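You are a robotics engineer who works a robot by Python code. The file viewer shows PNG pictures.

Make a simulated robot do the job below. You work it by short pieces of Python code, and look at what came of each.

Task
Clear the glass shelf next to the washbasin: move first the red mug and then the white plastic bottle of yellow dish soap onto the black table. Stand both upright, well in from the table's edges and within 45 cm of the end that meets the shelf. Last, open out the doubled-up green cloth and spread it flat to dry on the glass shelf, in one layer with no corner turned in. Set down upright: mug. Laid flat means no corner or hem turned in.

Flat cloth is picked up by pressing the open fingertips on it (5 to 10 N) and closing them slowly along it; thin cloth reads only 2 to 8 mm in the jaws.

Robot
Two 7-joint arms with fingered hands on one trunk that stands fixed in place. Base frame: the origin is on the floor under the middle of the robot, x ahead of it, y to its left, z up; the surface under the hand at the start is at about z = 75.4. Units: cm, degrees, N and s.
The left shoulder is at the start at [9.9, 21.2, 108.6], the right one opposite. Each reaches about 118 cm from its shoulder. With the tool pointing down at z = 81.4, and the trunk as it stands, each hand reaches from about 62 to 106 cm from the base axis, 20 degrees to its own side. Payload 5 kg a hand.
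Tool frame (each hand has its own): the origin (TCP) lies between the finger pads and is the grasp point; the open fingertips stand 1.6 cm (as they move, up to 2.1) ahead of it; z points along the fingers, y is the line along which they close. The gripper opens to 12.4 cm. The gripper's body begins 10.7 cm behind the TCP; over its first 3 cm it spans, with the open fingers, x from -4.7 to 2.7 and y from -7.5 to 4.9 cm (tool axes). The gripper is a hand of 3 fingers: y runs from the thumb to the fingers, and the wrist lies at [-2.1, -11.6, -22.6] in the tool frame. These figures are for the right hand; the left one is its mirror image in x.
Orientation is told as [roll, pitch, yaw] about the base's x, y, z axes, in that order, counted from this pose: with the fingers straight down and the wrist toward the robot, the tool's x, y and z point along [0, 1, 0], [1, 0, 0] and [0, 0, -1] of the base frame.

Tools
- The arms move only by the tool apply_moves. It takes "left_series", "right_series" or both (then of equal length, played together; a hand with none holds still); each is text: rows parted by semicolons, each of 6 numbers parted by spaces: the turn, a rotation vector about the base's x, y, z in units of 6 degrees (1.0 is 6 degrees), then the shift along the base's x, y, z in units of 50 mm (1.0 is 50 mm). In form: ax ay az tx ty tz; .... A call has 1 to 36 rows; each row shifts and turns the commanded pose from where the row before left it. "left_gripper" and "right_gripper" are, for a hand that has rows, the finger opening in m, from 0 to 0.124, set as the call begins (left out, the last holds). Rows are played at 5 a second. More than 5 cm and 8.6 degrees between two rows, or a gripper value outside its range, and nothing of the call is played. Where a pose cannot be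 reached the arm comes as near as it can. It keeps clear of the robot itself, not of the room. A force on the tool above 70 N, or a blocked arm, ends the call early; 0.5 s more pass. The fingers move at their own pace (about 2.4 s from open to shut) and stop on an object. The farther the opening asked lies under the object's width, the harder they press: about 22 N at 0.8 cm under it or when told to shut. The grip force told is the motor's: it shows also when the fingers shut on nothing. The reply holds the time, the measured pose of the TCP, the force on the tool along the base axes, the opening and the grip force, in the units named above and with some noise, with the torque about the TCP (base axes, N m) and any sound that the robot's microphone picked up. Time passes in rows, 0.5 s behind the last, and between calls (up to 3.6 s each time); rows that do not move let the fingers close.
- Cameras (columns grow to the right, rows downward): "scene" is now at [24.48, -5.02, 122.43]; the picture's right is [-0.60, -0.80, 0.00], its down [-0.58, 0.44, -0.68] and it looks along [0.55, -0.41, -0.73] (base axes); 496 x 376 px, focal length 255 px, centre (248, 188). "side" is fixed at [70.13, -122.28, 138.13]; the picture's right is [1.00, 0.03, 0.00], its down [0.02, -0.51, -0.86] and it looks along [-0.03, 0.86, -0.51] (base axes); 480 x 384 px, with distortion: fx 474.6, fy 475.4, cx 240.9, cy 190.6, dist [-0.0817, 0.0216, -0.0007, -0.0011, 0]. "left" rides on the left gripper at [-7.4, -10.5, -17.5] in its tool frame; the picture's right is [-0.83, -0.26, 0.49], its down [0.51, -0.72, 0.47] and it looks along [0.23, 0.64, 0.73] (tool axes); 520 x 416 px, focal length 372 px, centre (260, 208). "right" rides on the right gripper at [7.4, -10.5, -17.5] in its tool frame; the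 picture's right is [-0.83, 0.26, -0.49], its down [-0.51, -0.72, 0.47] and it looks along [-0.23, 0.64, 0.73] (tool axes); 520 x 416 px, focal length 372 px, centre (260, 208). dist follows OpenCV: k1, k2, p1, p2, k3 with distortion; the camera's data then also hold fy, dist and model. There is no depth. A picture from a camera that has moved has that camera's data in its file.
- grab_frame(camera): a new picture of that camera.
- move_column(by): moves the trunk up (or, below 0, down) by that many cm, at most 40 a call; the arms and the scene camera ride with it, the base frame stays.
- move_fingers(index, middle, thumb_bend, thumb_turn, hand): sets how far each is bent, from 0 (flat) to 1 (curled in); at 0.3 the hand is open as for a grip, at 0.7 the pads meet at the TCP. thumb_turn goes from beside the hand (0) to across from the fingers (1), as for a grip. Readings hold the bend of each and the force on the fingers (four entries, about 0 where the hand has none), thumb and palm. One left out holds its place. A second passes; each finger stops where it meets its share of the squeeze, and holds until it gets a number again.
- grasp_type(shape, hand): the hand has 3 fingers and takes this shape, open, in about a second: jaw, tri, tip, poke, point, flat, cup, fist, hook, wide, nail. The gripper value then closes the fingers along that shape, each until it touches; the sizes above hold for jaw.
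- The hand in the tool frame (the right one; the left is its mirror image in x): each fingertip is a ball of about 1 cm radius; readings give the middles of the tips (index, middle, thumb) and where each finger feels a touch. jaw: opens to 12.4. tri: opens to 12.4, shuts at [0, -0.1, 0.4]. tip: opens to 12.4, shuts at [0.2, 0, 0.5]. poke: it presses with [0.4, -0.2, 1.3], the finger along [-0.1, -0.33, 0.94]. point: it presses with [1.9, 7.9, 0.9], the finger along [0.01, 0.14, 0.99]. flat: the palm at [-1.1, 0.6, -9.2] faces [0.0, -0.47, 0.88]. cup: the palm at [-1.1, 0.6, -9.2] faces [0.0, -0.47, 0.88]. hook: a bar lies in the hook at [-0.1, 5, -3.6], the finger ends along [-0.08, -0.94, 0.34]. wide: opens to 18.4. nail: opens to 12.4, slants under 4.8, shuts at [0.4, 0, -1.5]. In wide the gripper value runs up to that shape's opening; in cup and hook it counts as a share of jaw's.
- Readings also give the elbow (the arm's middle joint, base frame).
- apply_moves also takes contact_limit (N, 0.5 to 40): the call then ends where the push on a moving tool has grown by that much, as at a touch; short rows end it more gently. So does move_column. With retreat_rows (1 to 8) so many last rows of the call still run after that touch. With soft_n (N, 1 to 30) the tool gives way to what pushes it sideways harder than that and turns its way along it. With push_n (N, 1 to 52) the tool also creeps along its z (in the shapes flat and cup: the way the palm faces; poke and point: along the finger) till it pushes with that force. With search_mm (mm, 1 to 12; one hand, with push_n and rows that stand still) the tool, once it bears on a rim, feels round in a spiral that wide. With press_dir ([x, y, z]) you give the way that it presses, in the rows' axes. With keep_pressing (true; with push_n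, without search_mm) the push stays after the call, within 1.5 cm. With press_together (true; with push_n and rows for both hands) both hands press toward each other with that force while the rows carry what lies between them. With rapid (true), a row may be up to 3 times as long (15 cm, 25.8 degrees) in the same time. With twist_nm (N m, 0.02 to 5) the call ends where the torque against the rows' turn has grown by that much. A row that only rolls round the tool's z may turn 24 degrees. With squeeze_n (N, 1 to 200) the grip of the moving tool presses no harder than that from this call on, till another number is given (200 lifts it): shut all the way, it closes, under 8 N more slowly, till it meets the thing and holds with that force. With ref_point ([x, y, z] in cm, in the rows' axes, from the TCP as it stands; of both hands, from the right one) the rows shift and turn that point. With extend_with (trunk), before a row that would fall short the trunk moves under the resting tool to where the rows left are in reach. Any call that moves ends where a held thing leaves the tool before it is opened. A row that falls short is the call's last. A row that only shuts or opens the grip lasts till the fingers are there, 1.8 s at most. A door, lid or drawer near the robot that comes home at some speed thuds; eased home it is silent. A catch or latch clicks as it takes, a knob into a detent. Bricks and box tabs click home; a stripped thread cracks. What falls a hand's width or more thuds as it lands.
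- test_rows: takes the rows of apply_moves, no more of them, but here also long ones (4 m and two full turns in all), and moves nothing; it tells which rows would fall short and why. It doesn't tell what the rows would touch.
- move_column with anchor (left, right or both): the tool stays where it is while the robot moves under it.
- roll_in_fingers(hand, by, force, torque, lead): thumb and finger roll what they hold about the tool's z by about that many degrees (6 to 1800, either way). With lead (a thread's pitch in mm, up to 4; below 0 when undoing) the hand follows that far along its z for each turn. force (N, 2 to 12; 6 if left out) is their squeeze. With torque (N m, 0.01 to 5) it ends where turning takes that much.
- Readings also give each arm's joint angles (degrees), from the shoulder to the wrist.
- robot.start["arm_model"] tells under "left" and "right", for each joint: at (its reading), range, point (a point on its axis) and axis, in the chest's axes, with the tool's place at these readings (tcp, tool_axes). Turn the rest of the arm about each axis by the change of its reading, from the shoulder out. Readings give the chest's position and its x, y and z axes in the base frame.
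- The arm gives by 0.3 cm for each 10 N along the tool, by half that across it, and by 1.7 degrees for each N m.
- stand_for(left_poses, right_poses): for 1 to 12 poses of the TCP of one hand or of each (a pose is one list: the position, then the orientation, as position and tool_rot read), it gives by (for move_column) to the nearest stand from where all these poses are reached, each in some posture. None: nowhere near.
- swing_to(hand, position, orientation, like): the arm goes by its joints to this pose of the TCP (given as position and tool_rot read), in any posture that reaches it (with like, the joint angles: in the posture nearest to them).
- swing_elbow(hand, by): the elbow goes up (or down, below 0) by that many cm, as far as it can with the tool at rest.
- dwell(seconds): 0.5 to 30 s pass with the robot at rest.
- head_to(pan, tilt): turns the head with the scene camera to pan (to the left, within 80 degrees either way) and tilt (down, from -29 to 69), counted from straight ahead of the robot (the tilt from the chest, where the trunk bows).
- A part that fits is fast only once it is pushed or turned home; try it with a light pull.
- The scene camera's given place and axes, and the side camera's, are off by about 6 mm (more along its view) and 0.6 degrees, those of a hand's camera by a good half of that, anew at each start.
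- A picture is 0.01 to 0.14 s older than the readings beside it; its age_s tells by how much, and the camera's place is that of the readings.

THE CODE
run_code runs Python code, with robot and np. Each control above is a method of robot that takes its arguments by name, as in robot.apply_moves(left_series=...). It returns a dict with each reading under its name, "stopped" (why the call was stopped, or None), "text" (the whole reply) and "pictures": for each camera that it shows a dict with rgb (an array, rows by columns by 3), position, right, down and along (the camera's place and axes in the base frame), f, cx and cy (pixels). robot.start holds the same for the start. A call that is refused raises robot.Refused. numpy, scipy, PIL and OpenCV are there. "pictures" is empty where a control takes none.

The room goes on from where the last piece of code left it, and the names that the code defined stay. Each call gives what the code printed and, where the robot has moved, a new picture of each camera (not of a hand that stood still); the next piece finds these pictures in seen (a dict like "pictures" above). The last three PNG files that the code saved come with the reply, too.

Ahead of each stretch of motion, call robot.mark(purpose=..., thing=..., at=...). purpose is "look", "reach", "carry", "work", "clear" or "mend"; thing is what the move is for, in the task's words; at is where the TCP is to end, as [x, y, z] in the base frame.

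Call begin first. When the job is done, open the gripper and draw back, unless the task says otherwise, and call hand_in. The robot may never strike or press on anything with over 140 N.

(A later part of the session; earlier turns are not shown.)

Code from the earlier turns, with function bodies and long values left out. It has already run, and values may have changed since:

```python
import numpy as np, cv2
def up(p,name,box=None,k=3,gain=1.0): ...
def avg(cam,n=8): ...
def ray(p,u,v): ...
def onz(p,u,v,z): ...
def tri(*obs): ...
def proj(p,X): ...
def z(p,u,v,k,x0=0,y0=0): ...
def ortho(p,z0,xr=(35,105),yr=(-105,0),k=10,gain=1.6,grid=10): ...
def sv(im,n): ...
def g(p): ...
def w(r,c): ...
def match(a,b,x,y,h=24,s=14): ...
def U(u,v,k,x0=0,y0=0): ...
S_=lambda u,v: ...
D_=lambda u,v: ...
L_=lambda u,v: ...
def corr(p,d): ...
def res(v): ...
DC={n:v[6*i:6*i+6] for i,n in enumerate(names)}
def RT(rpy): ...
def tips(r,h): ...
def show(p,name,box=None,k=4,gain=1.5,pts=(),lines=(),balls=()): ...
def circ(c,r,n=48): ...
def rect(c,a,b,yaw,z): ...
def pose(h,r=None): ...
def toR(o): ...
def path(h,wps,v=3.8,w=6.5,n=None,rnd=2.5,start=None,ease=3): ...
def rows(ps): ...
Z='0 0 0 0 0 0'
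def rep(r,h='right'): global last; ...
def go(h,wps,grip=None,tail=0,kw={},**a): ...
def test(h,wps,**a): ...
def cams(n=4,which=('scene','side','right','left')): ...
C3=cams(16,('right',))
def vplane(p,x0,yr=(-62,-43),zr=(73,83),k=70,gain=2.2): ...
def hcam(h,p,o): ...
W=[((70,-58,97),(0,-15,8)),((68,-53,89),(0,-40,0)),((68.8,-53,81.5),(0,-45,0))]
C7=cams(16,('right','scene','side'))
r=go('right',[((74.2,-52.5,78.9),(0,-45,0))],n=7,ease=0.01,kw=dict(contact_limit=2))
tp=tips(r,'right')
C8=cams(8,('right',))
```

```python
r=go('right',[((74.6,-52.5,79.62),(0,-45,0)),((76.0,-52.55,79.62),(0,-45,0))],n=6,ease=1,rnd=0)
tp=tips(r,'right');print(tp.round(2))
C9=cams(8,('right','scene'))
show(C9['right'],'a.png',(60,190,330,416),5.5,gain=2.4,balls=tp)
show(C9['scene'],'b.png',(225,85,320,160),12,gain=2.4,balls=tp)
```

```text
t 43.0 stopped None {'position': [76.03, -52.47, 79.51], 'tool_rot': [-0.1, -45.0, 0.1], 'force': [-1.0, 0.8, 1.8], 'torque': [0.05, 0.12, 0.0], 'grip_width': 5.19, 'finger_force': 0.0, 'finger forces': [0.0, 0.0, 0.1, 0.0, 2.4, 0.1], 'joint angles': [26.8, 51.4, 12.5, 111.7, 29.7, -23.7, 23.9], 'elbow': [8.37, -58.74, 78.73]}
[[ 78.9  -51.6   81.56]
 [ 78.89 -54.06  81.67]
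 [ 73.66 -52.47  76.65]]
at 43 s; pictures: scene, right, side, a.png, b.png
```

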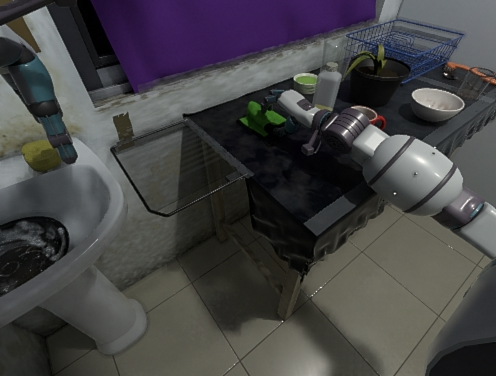

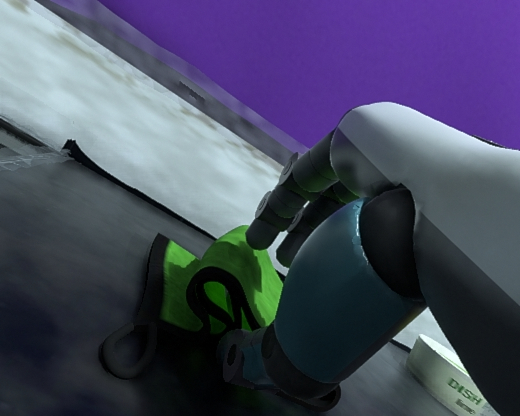

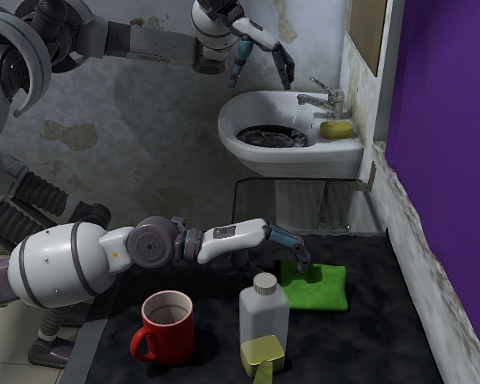

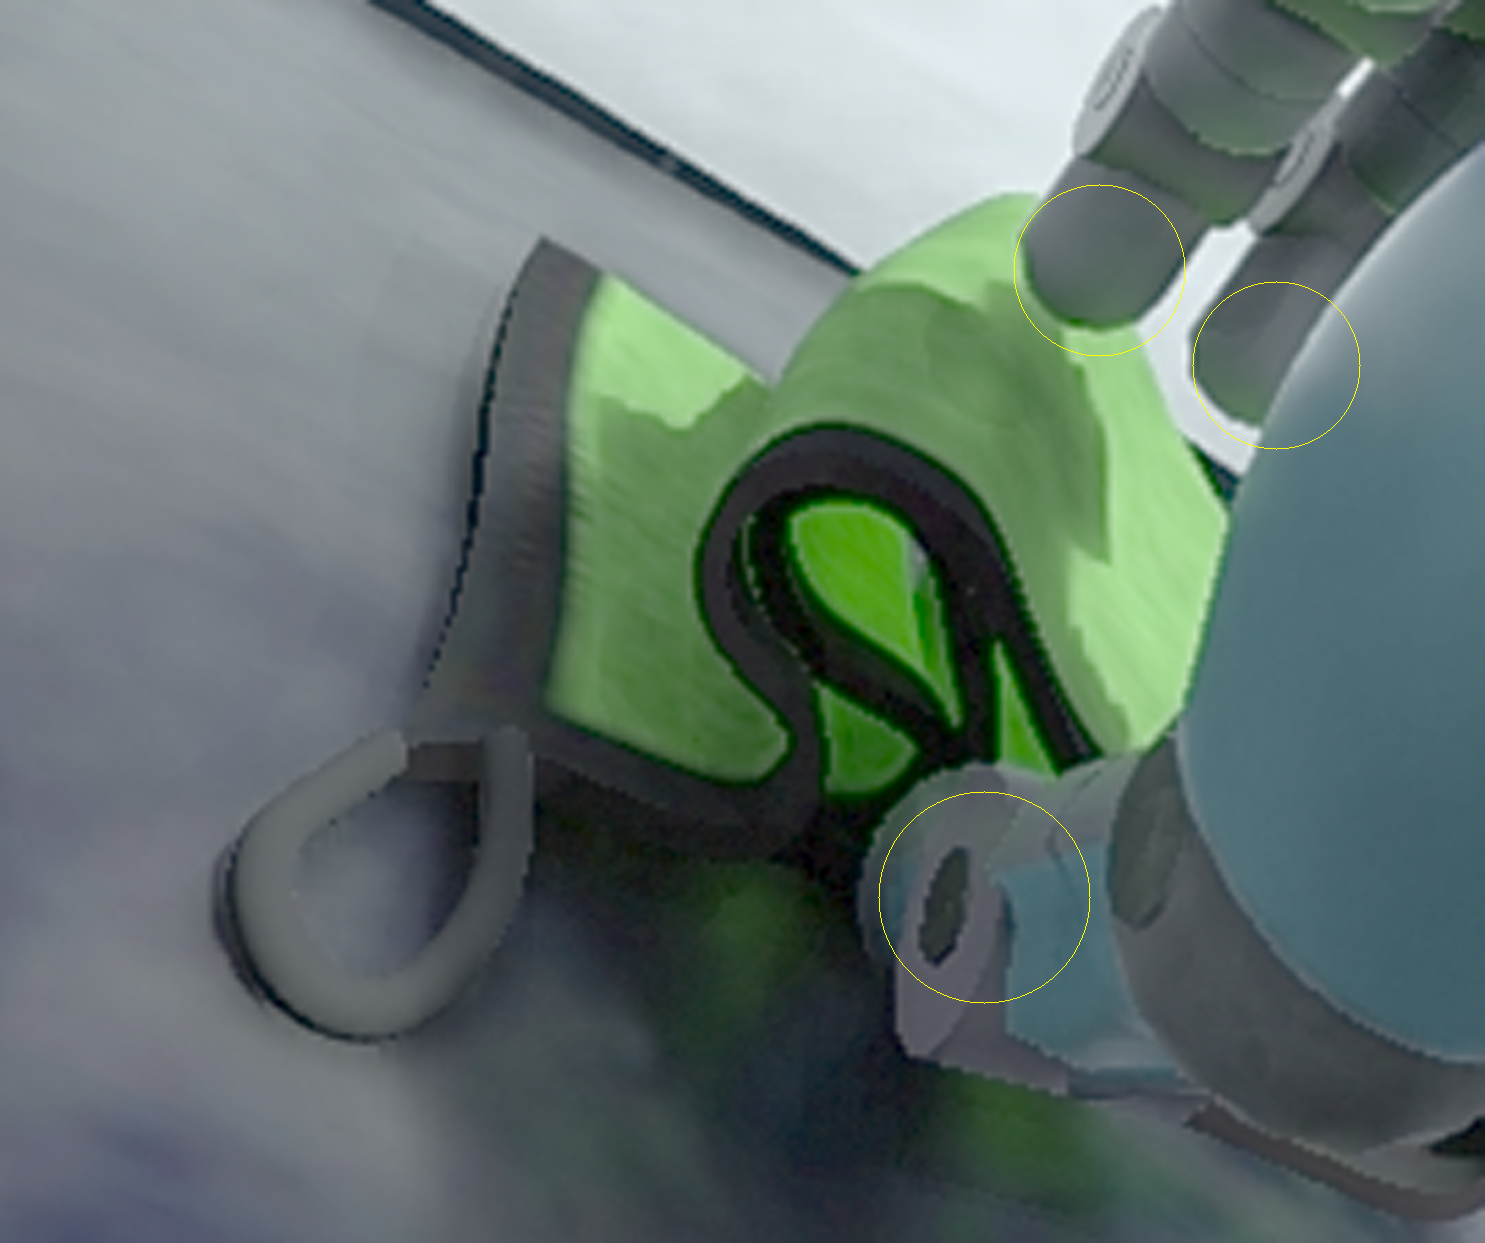

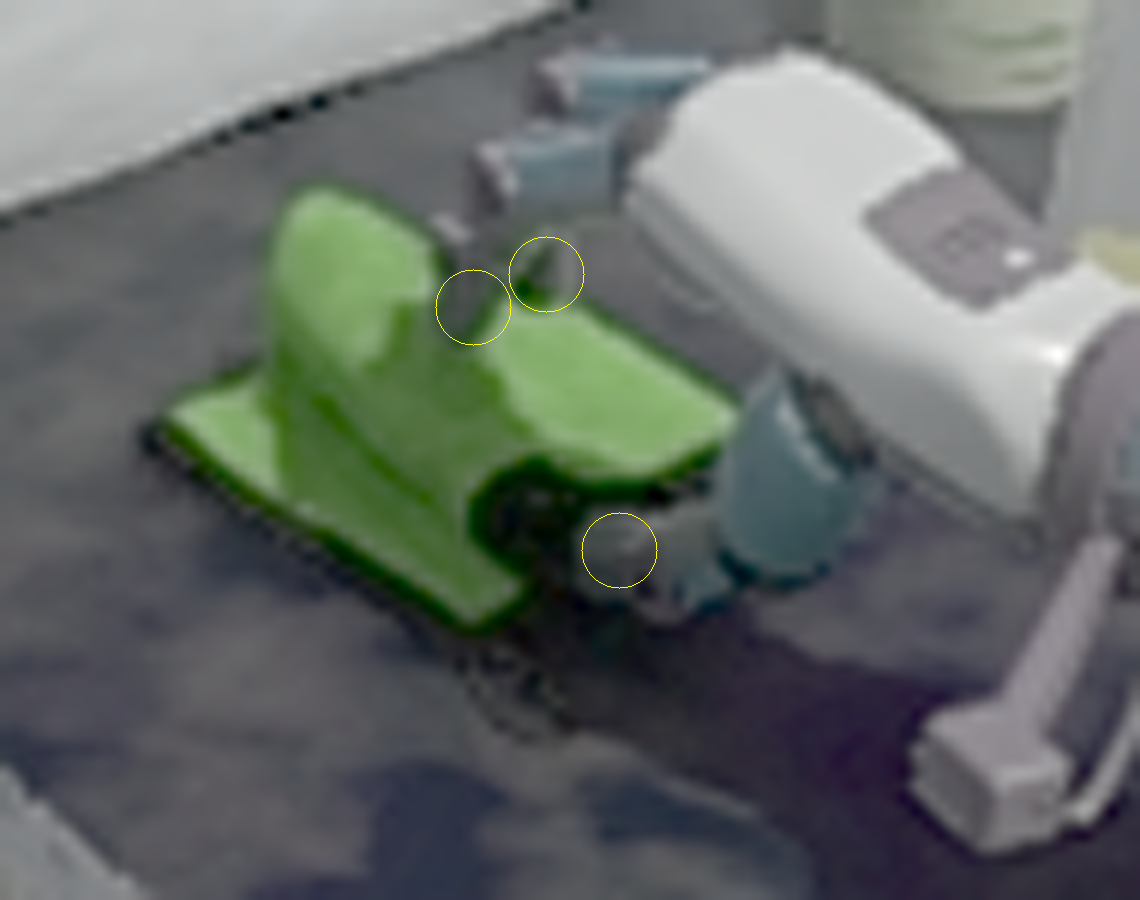

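```python
def fixcam(p,r,h):
    """re-seat a hand picture on the reading's pose (less noise between overlay and picture)"""
    q=hcam(h,r[h+'_position'],r[h+'_tool_rot']);q['rgb']=p['rgb'];return corr(q,DC[h])
C9f=fixcam(C9['right'],r,'right');print(C9['right']['position'],C9f['position'],C9['right']['along'],C9f['along'])
sv(np.vstack([vplane(C8['right'],73.8,zr=(74,81),gain=2.8),vplane(C9['right'],73.8,zr=(74,81),gain=2.8),vplane(C9f,73.8,zr=(74,81),gain=2.8)]),'a.png')
```

```text
[ 56.18471749 -45.13592794  84.6883833 ] [ 56.17333586 -45.15192637  84.57278421] [ 0.97098934 -0.23107051 -0.06196141] [ 0.97128359 -0.230275   -0.06000889]
at 43 s; pictures: a.png
```

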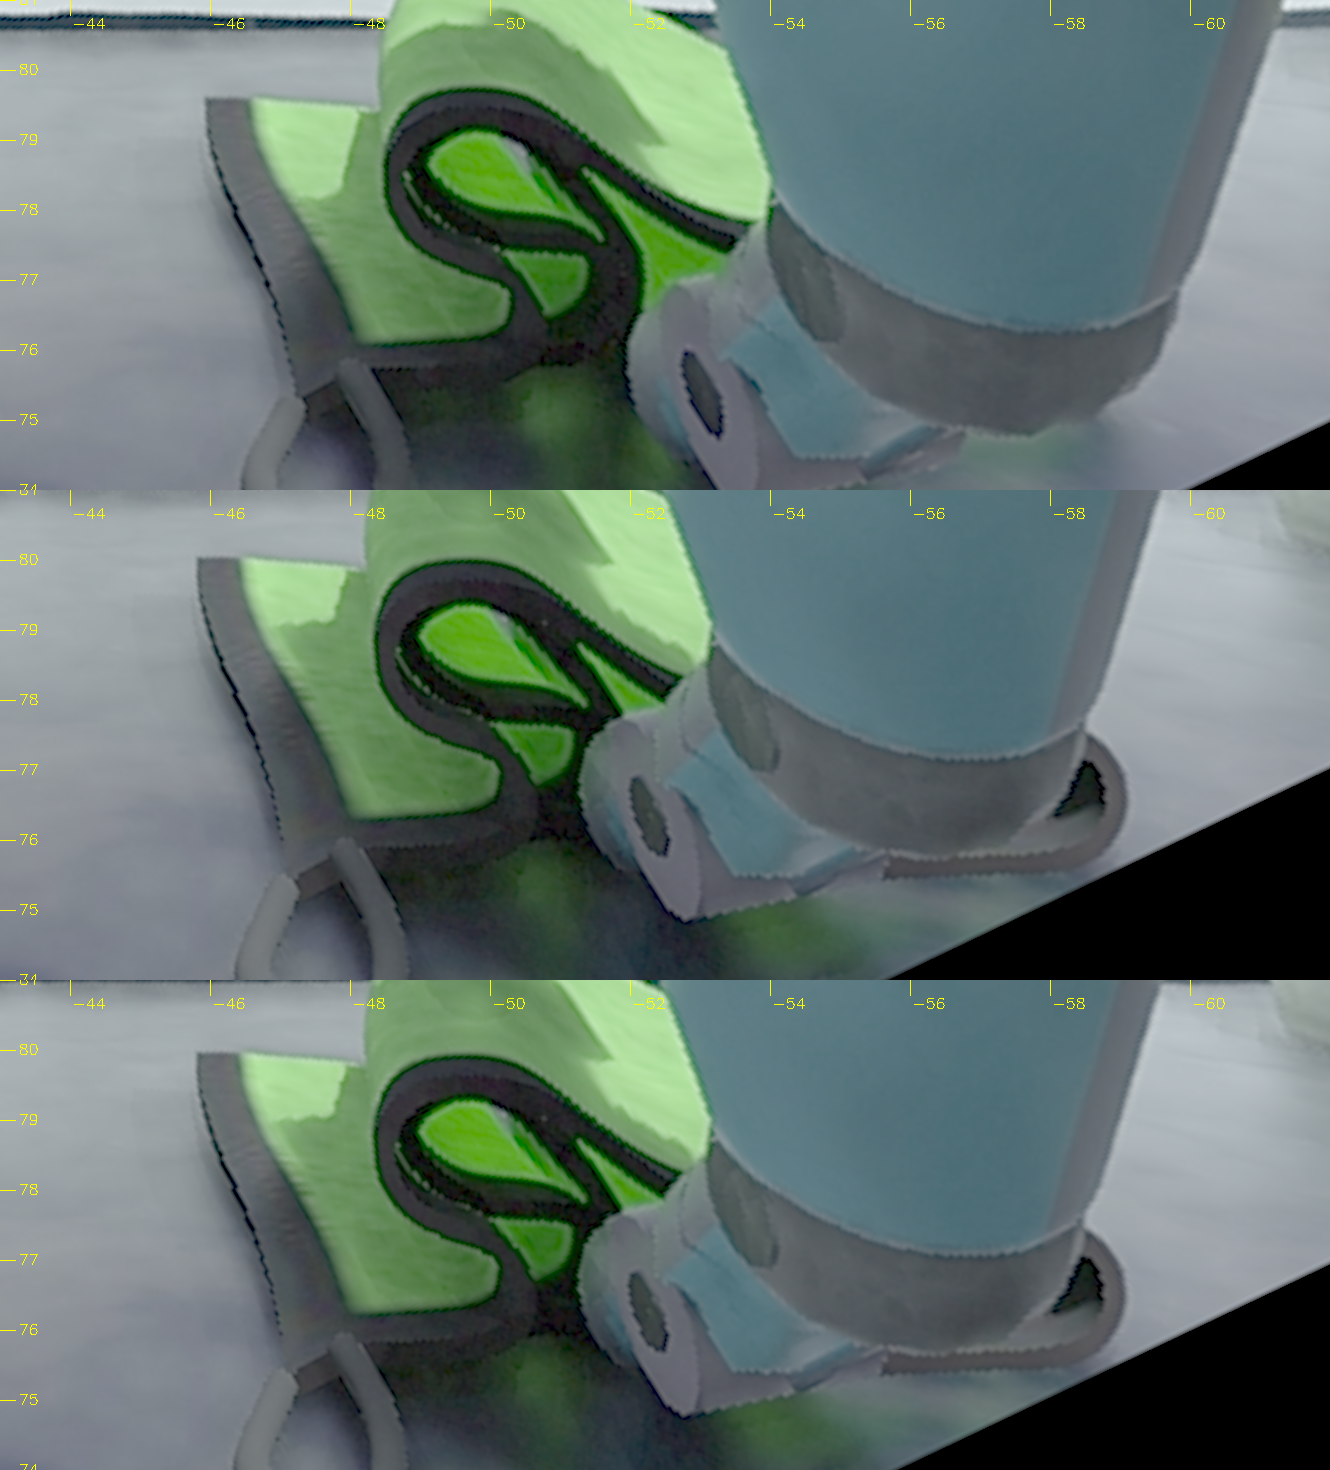

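```python
r=go('right',[((76.45,-52.9,80.6),(0,-45,0))],n=5,ease=1,rnd=0)
tp=tips(r,'right');print(tp.round(2))
C10=cams(8,('right','scene'))
show(C10['right'],'a.png',(60,190,330,416),5.5,gain=2.6,balls=tp)
show(C10['scene'],'b.png',(225,85,320,160),12,gain=2.4,balls=tp)
```

```text
t 44.6 stopped None {'position': [76.45, -52.86, 80.55], 'tool_rot': [0.3, -44.6, -0.2], 'force': [-0.3, 0.7, 0.1], 'torque': [-0.04, -0.01, 0.01], 'grip_width': 5.23, 'finger_force': 0.0, 'finger forces': [0.1, 0.1, 0.0, 0.1, 0.1, 0.0], 'joint angles': [27.7, 52.7, 12.4, 111.4, 30.9, -24.4, 24.3], 'elbow': [9.31, -59.76, 79.93]}
[[ 79.33 -52.    82.58]
 [ 79.33 -54.46  82.68]
 [ 74.06 -52.85  77.7 ]]
at 45 s; pictures: scene, right, side, a.png, b.png
```

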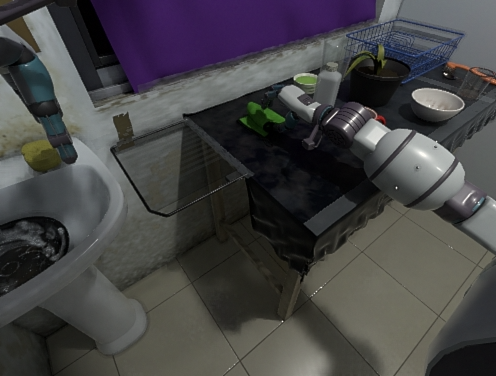

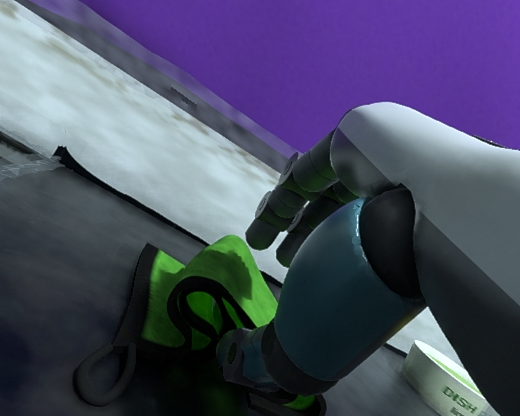

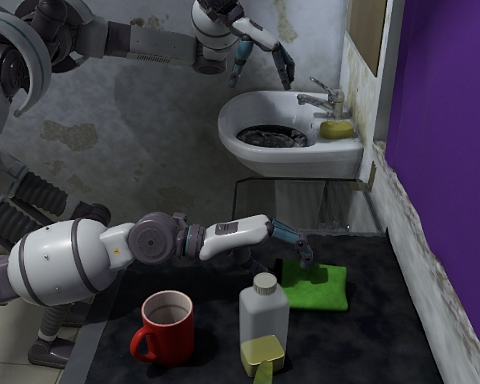

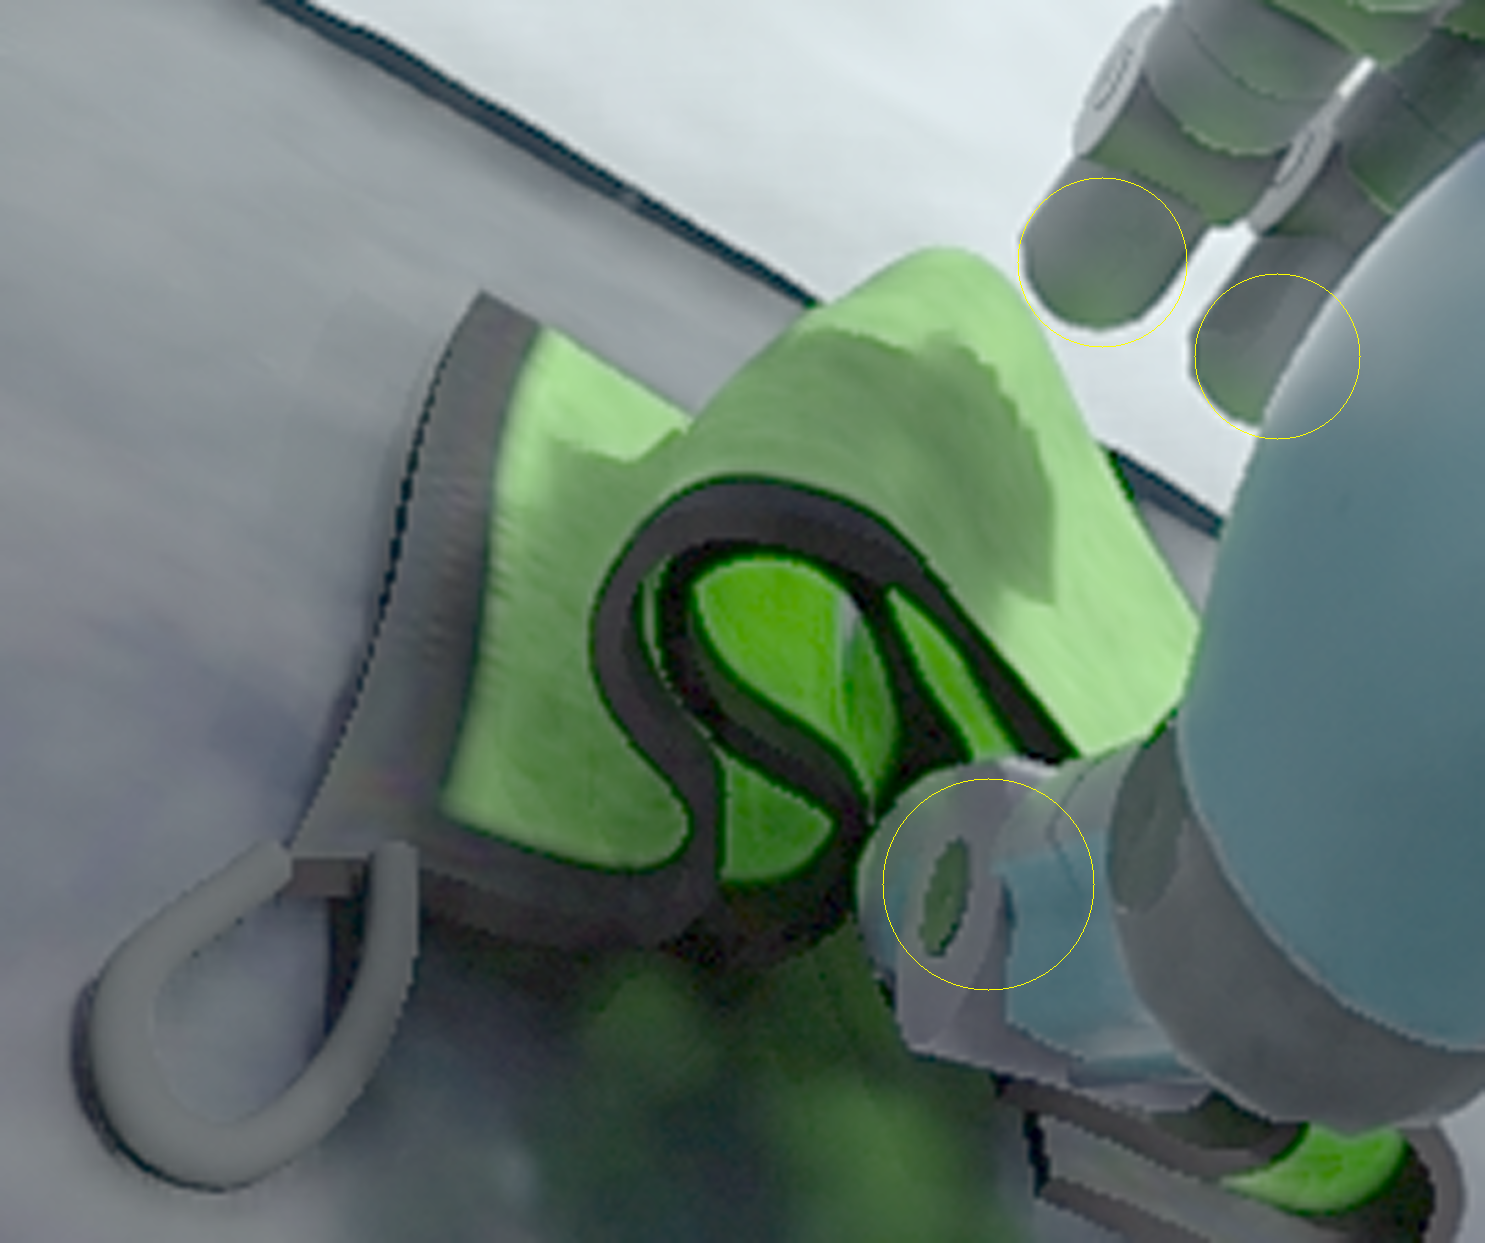

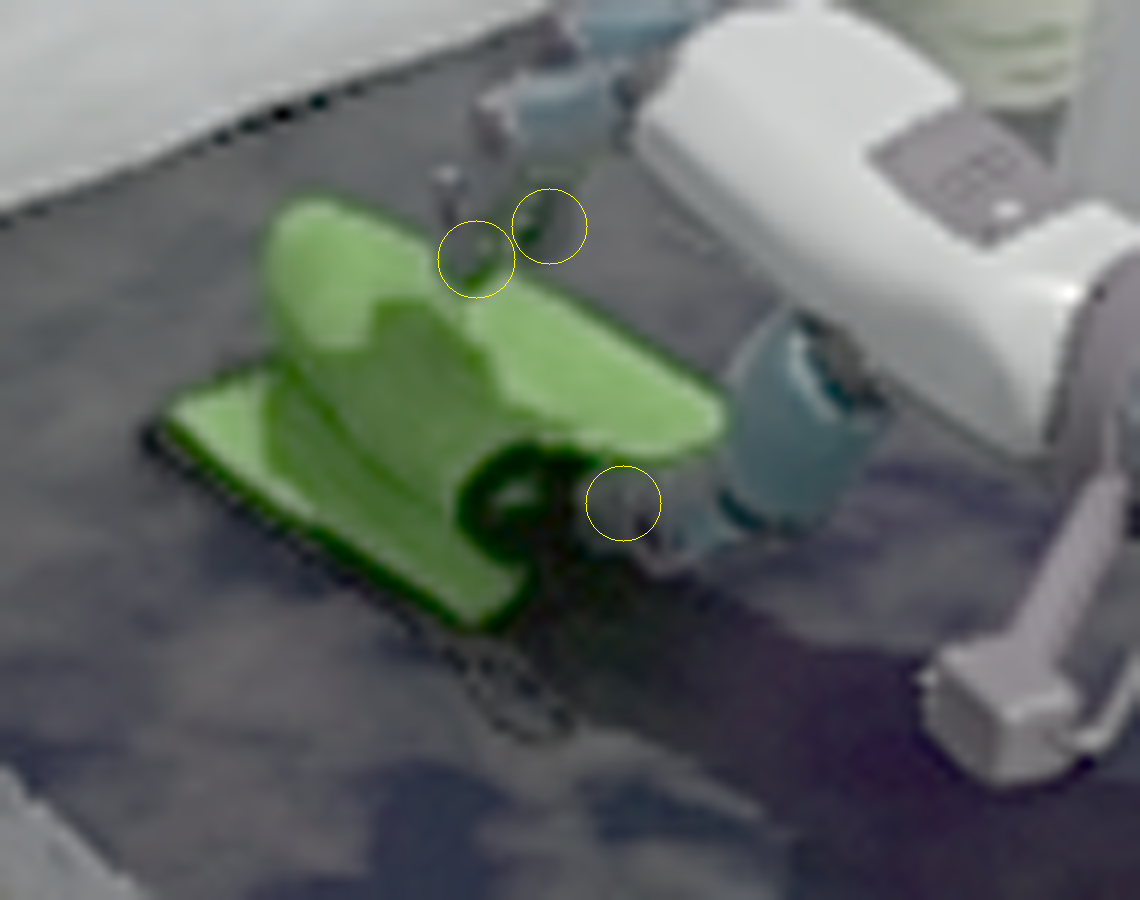

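```python
sv(np.vstack([vplane(C10['right'],74,zr=(74,82),gain=3),vplane(C10['right'],75.3,zr=(74,82),gain=3)]),'a.png')
```

```text
at 45 s; pictures: a.png
```

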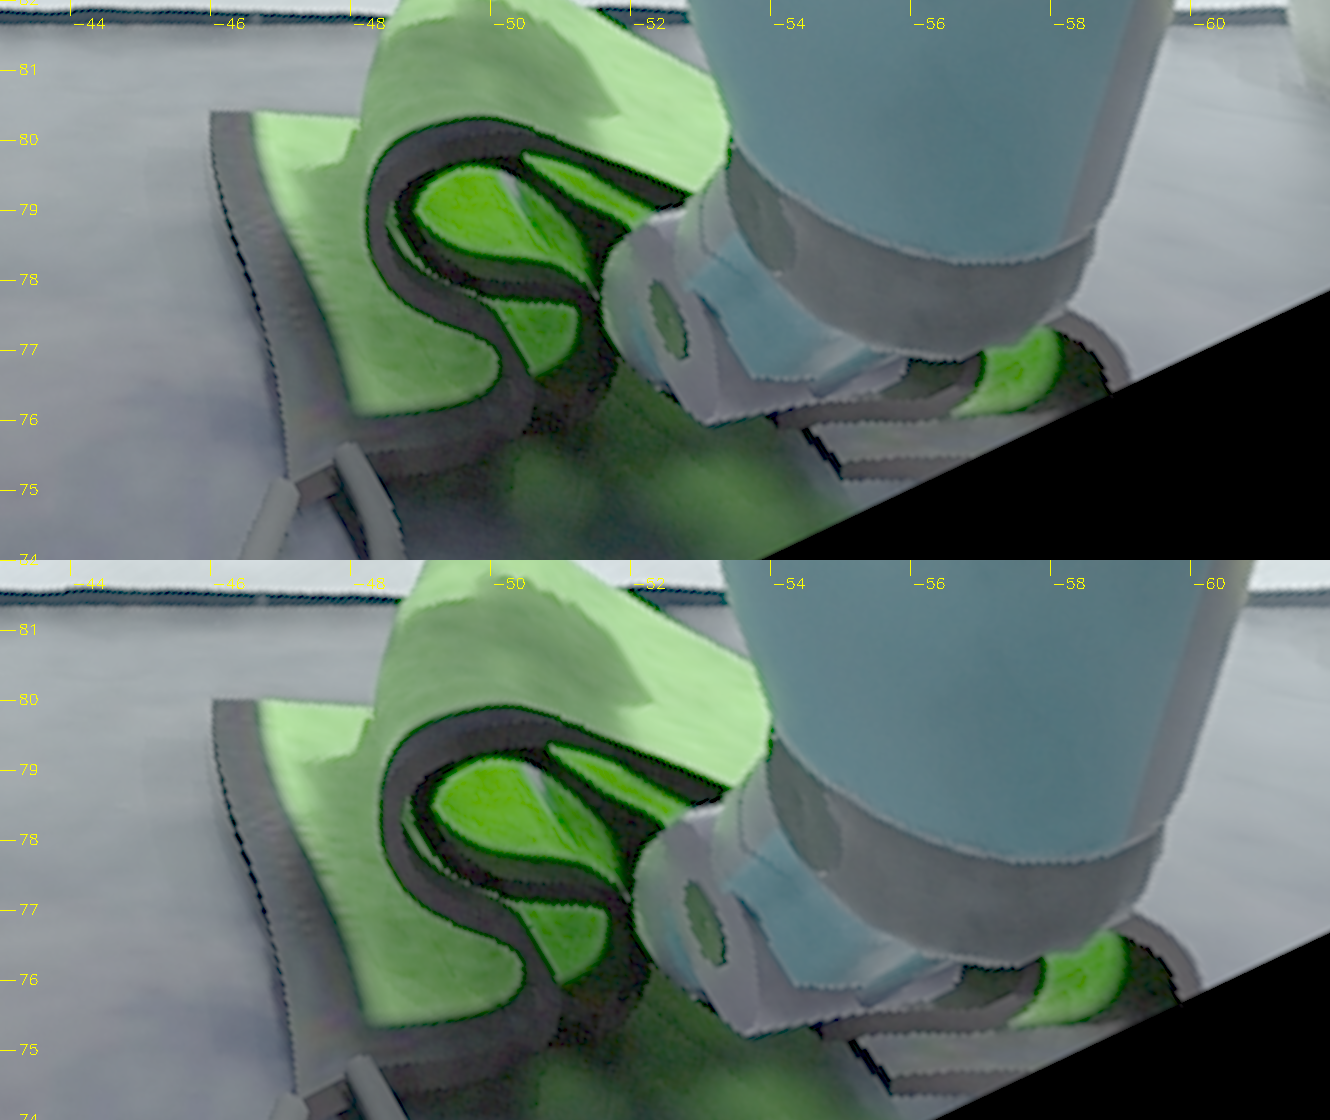

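```python
r=go('right',[((76.1,-53.0,81.15),(0,-45,0))],n=4,ease=1,rnd=0)
tp=tips(r,'right');print(tp.round(2))
C11=cams(8,('right','scene'))
sv(np.vstack([vplane(C11['right'],74,zr=(74,82),gain=3),vplane(C11['right'],75.3,zr=(74,82),gain=3)]),'a.png')
show(C11['scene'],'b.png',(225,85,320,160),12,gain=2.4,balls=tp)
```

```text
t 46.3 stopped None {'position': [76.09, -52.91, 81.25], 'tool_rot': [-0.1, -45.1, 0.1], 'force': [0.3, -0.1, 0.4], 'torque': [0.02, 0.03, 0.0], 'grip_width': 5.23, 'finger_force': 0.0, 'finger forces': [0.1, 0.0, 0.0, 0.0, 0.0, 0.0], 'joint angles': [26.9, 52.7, 13.4, 112.2, 30.8, -24.5, 24.3], 'elbow': [8.94, -59.7, 79.98]}
[[ 78.96 -52.04  83.3 ]
 [ 78.95 -54.5   83.41]
 [ 73.73 -52.91  78.38]]
at 46 s; pictures: scene, right, side, a.png, b.png
```

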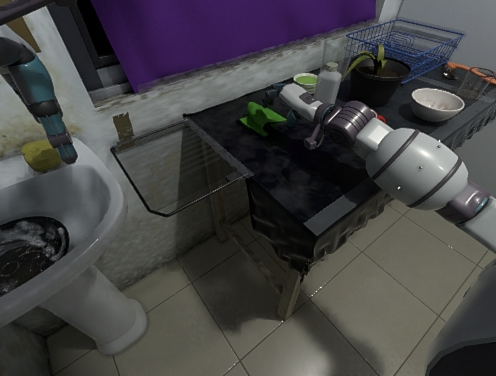

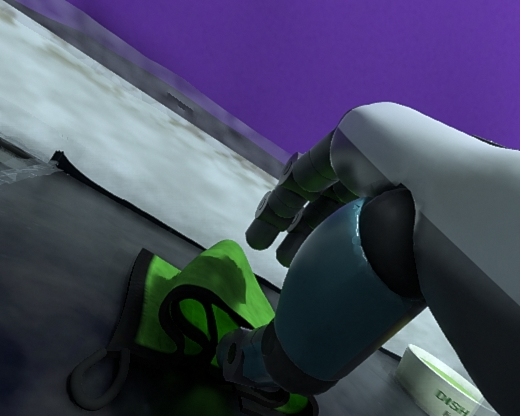

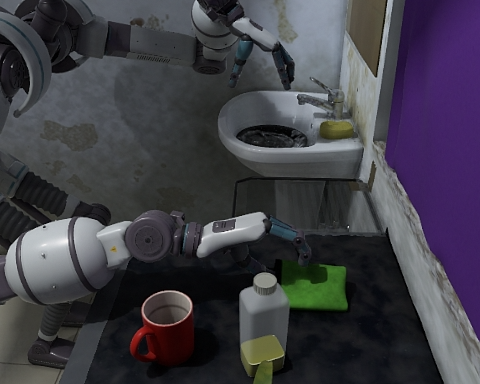

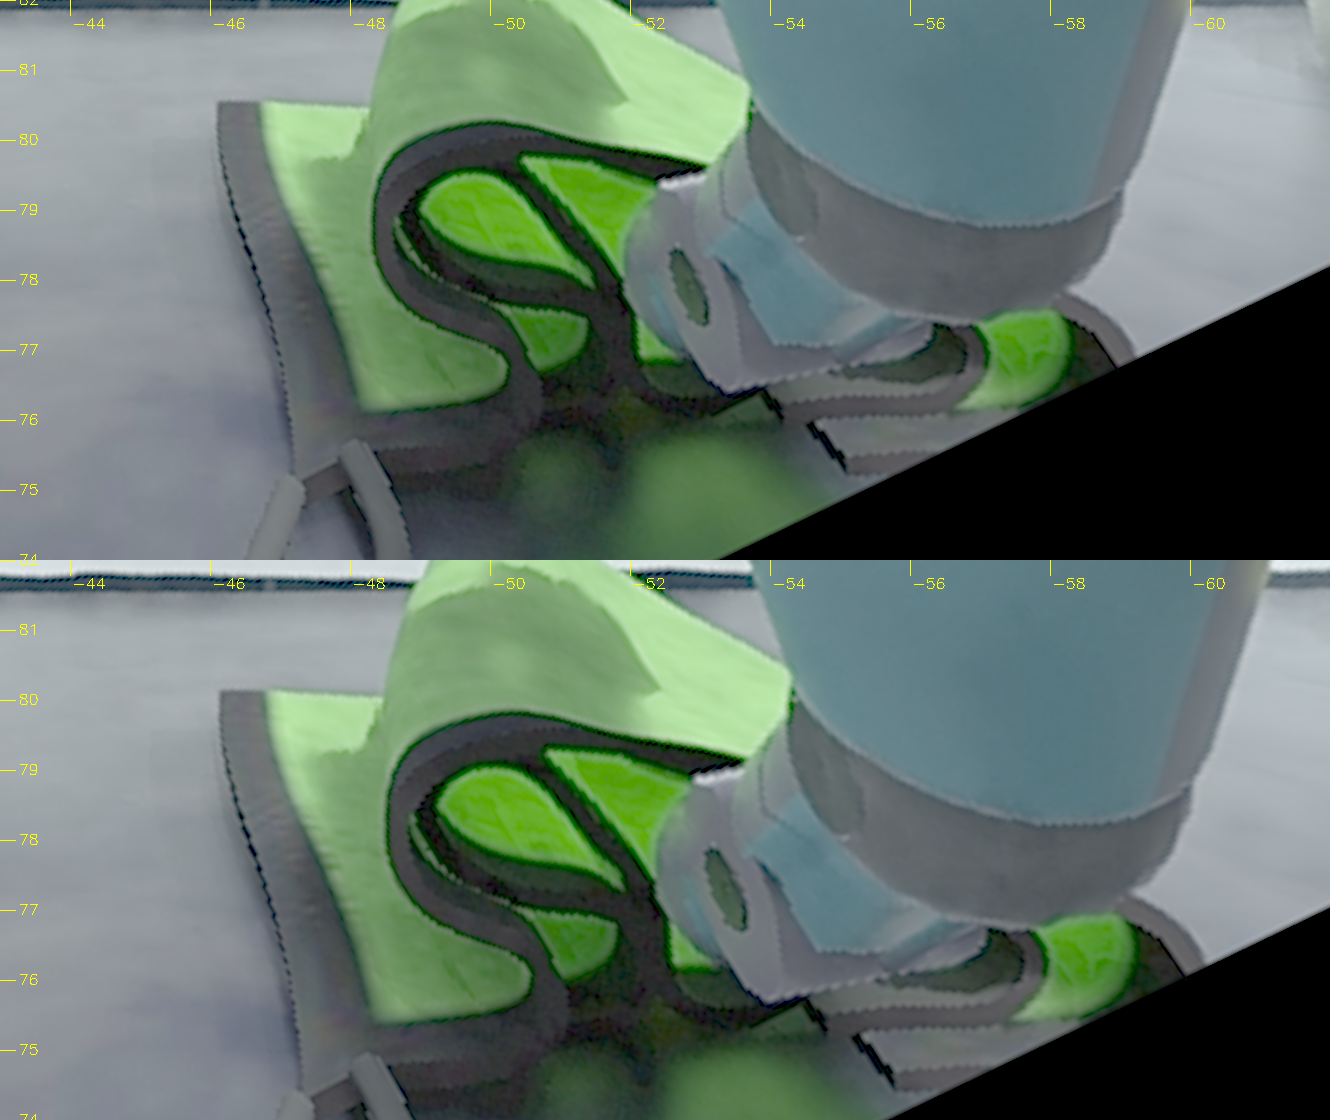

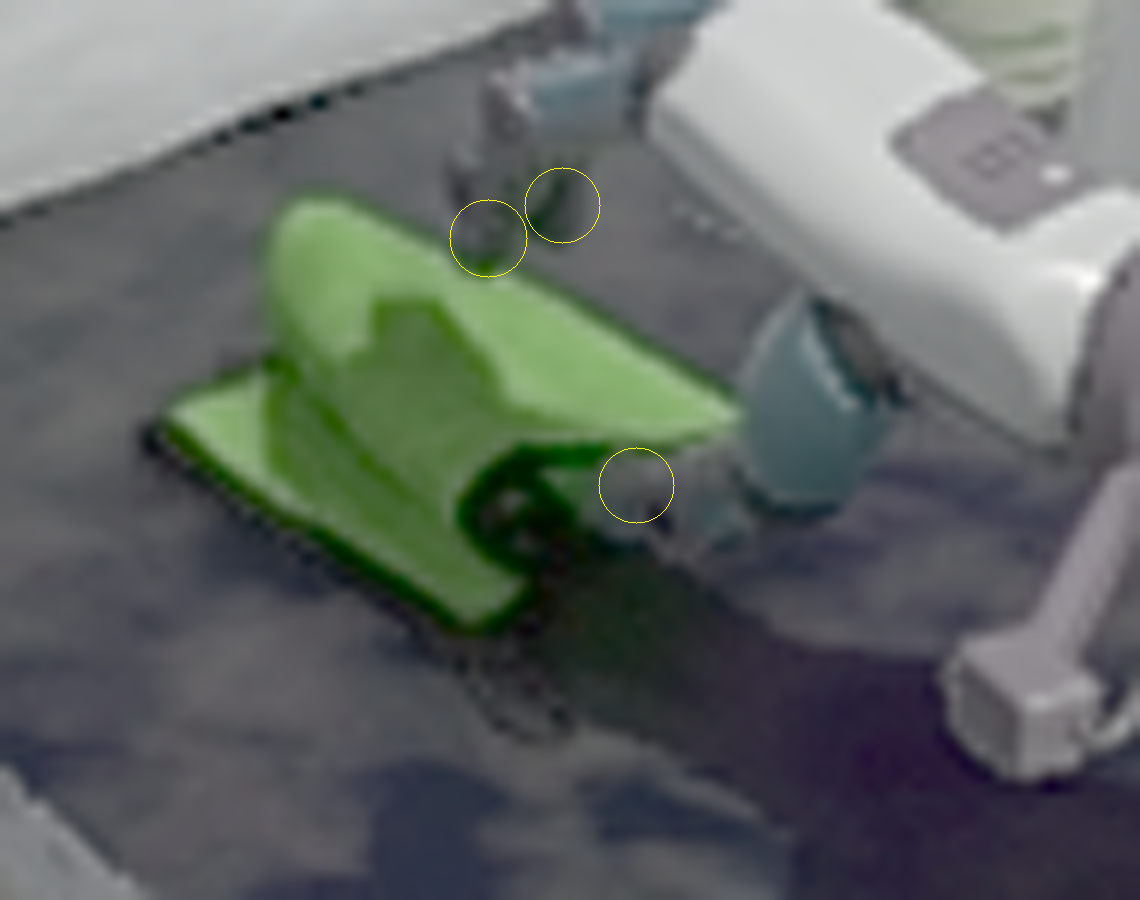

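```python
r=go('right',[((76.5,-53.05,80.9),(0,-45,0))],n=5,ease=1,rnd=0,grip=0.018,kw=dict(squeeze_n=12))
tp=tips(r,'right');print(tp.round(2))
C12=cams(8,('right','scene','side'))
show(C12['right'],'a.png',(60,170,330,416),5,gain=2.6,balls=tp)
sv(np.hstack([show(C12['scene'],None,(225,85,305,160),10,gain=2.4,balls=tp),show(C12['side'],None,(240,225,360,319),8,gain=2.4,balls=tp)[:750]]),'b.png')
```

```text
t 48.9 stopped None {'position': [76.39, -53.17, 80.93], 'tool_rot': [-0.1, -45.1, 0.1], 'force': [0.5, 0.7, -0.9], 'torque': [-0.02, -0.01, 0.03], 'grip_width': 1.74, 'finger_force': 0.1, 'finger forces': [0.0, 0.0, 0.1, 0.1, 0.0, 0.0], 'joint angles': [27.4, 52.9, 12.8, 111.3, 31.0, -23.9, 24.2], 'elbow': [9.03, -59.56, 80.01]}
[[ 78.08 -52.38  81.95]
 [ 78.2  -54.73  81.93]
 [ 75.33 -53.22  79.22]]
at 49 s; pictures: scene, right, side, a.png, b.png
```

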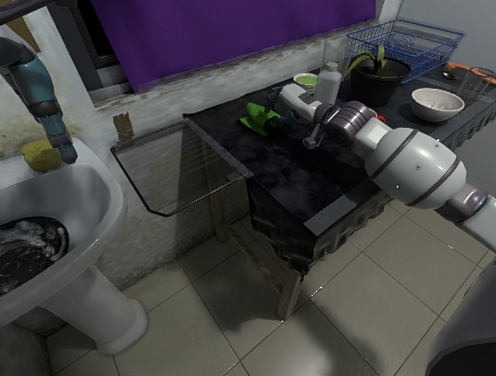

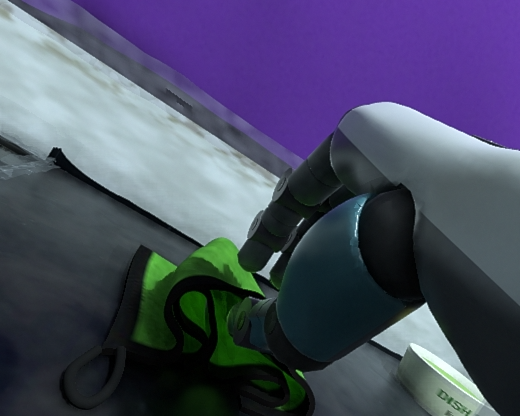

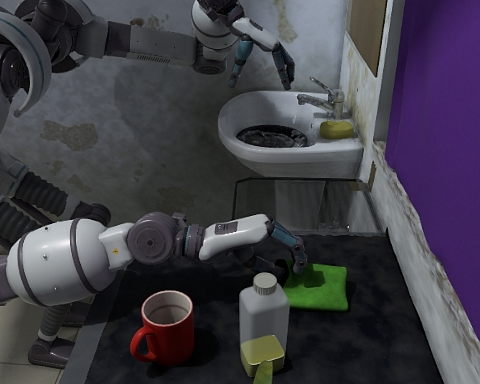

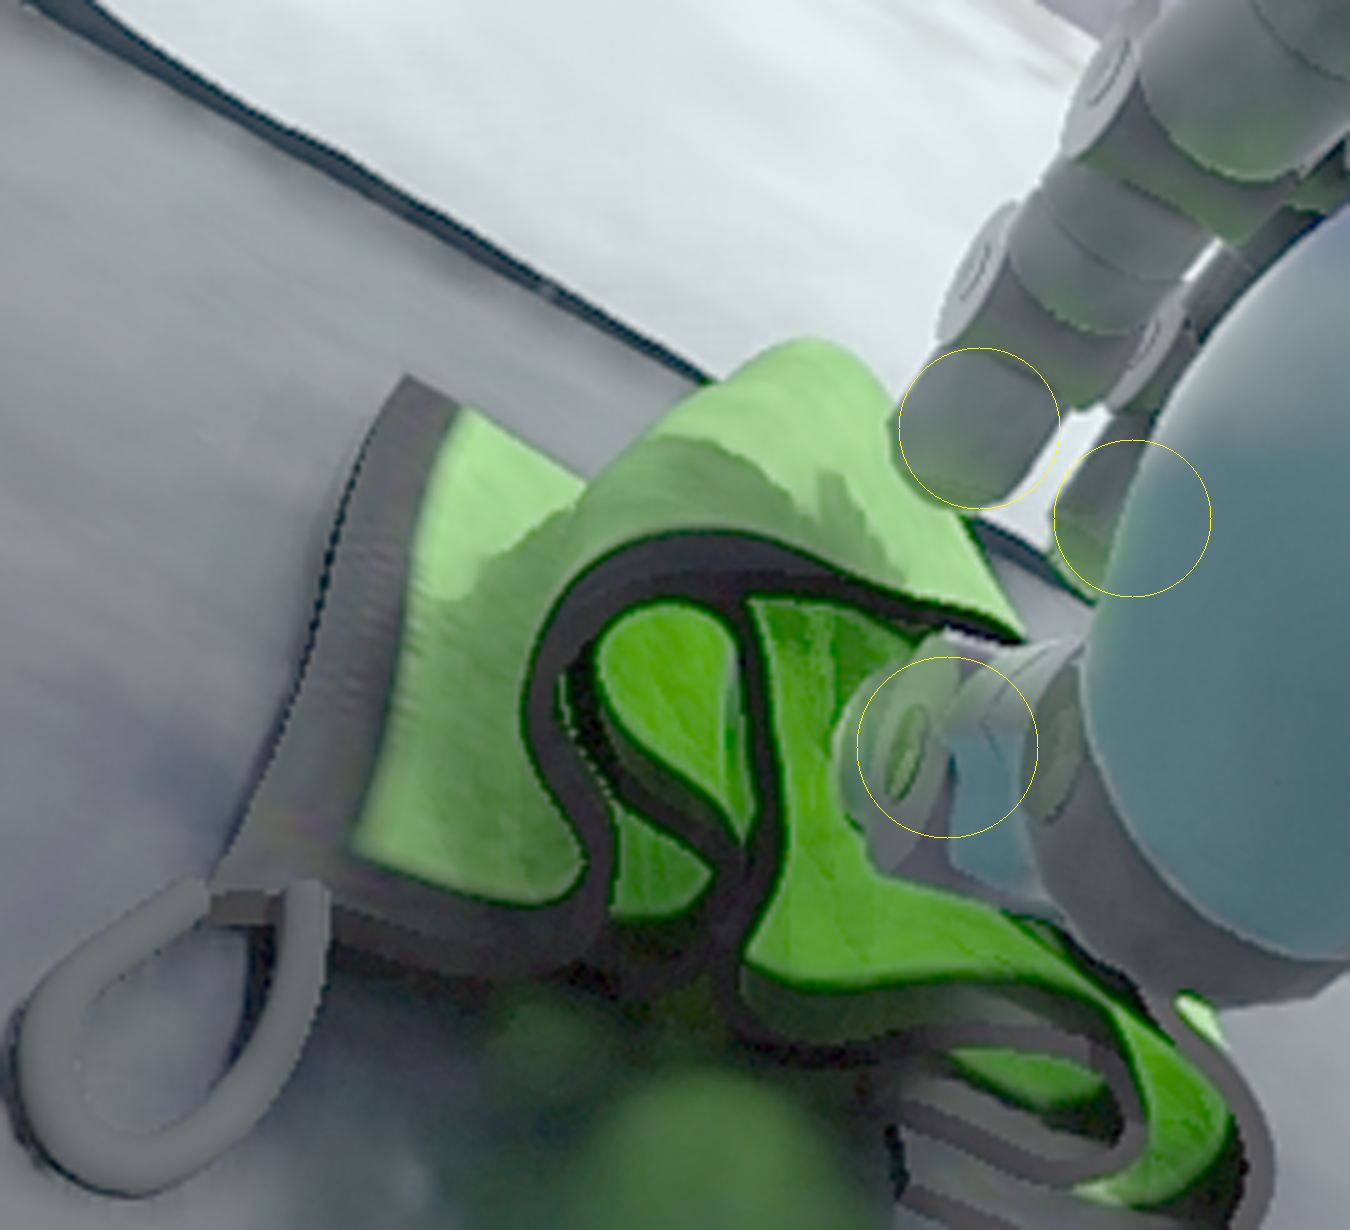

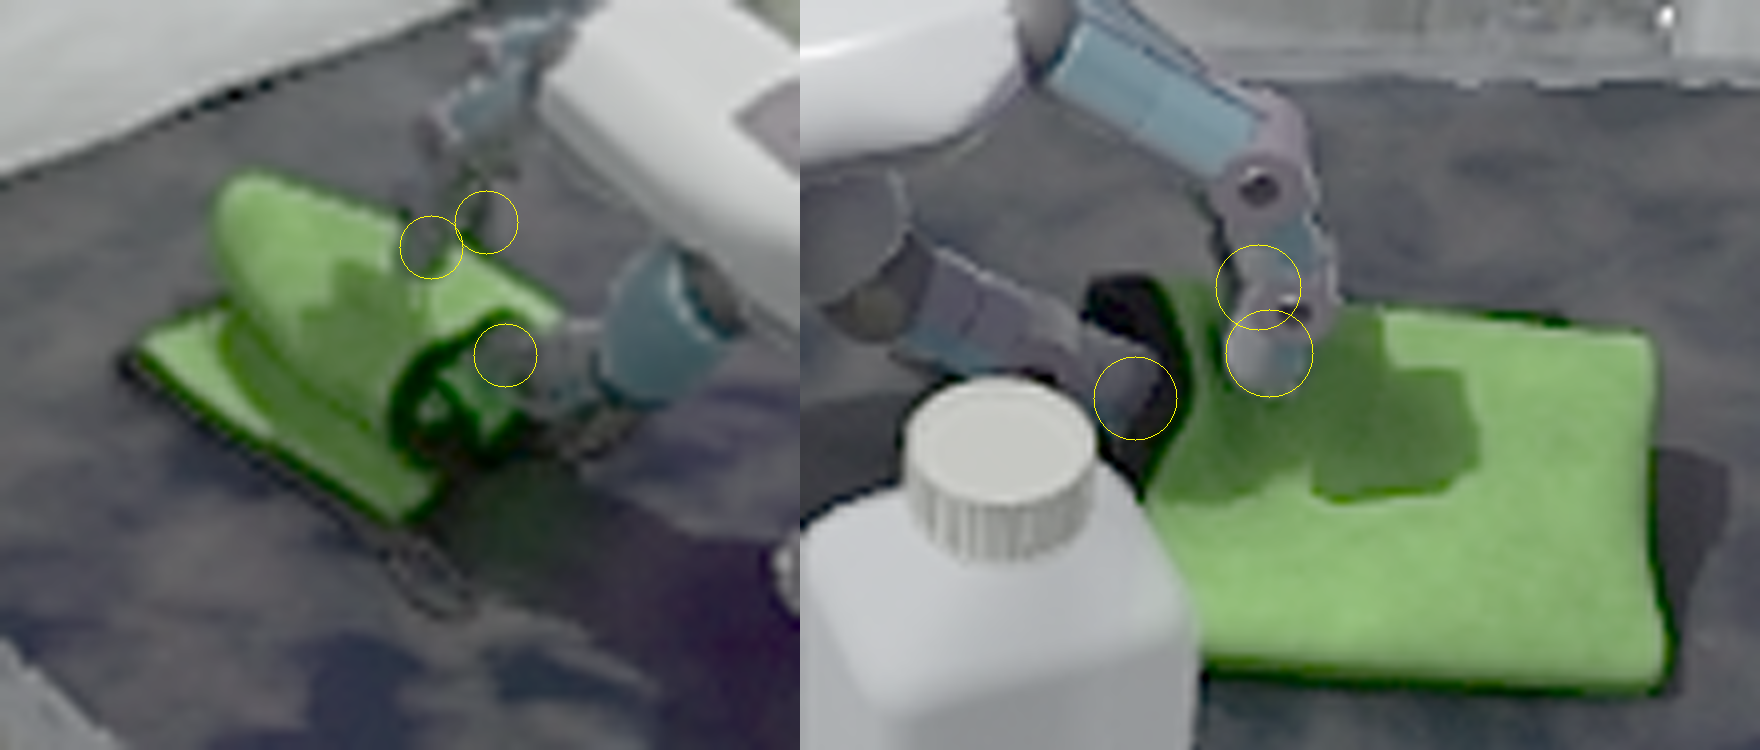

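```python
r=rep(robot.apply_moves(right_series=Z+';'+Z,right_gripper=0.0,squeeze_n=12))
tp=tips(r,'right');print(tp.round(2),r['right_fingertips'],r['right_bend'])
C13=cams(8,('right','scene','side'))
show(C13['right'],'a.png',(60,170,330,416),5,gain=2.6,balls=tp)
sv(np.hstack([show(C13['scene'],None,(225,85,305,160),10,gain=2.4,balls=tp),show(C13['side'],None,(240,225,360,319),8,gain=2.4,balls=tp)[:750]]),'b.png')
```

```text
t 50.4 stopped None {'position': [76.39, -53.17, 80.9], 'tool_rot': [-0.1, -45.1, 0.1], 'force': [0.3, 0.6, 0.2], 'torque': [-0.01, 0.03, 0.03], 'grip_width': 0.03, 'finger_force': 11.8, 'finger forces': [0.0, 0.0, 0.0, 0.0, 0.1, 0.0], 'joint angles': [27.4, 52.9, 12.8, 111.3, 30.9, -23.9, 24.2], 'elbow': [9.03, -59.56, 80.01]}
[[ 77.36 -52.38  80.99]
 [ 76.98 -54.73  80.95]
 [ 76.   -53.16  79.79]] [[0.79, 0.75, 0.62], [-1.56, 0.45, 0.39], [0.01, -1.06, 0.51]] [0.67, 0.71, 0.7, 1.0]
at 51 s; pictures: scene, right, side, a.png, b.png
```

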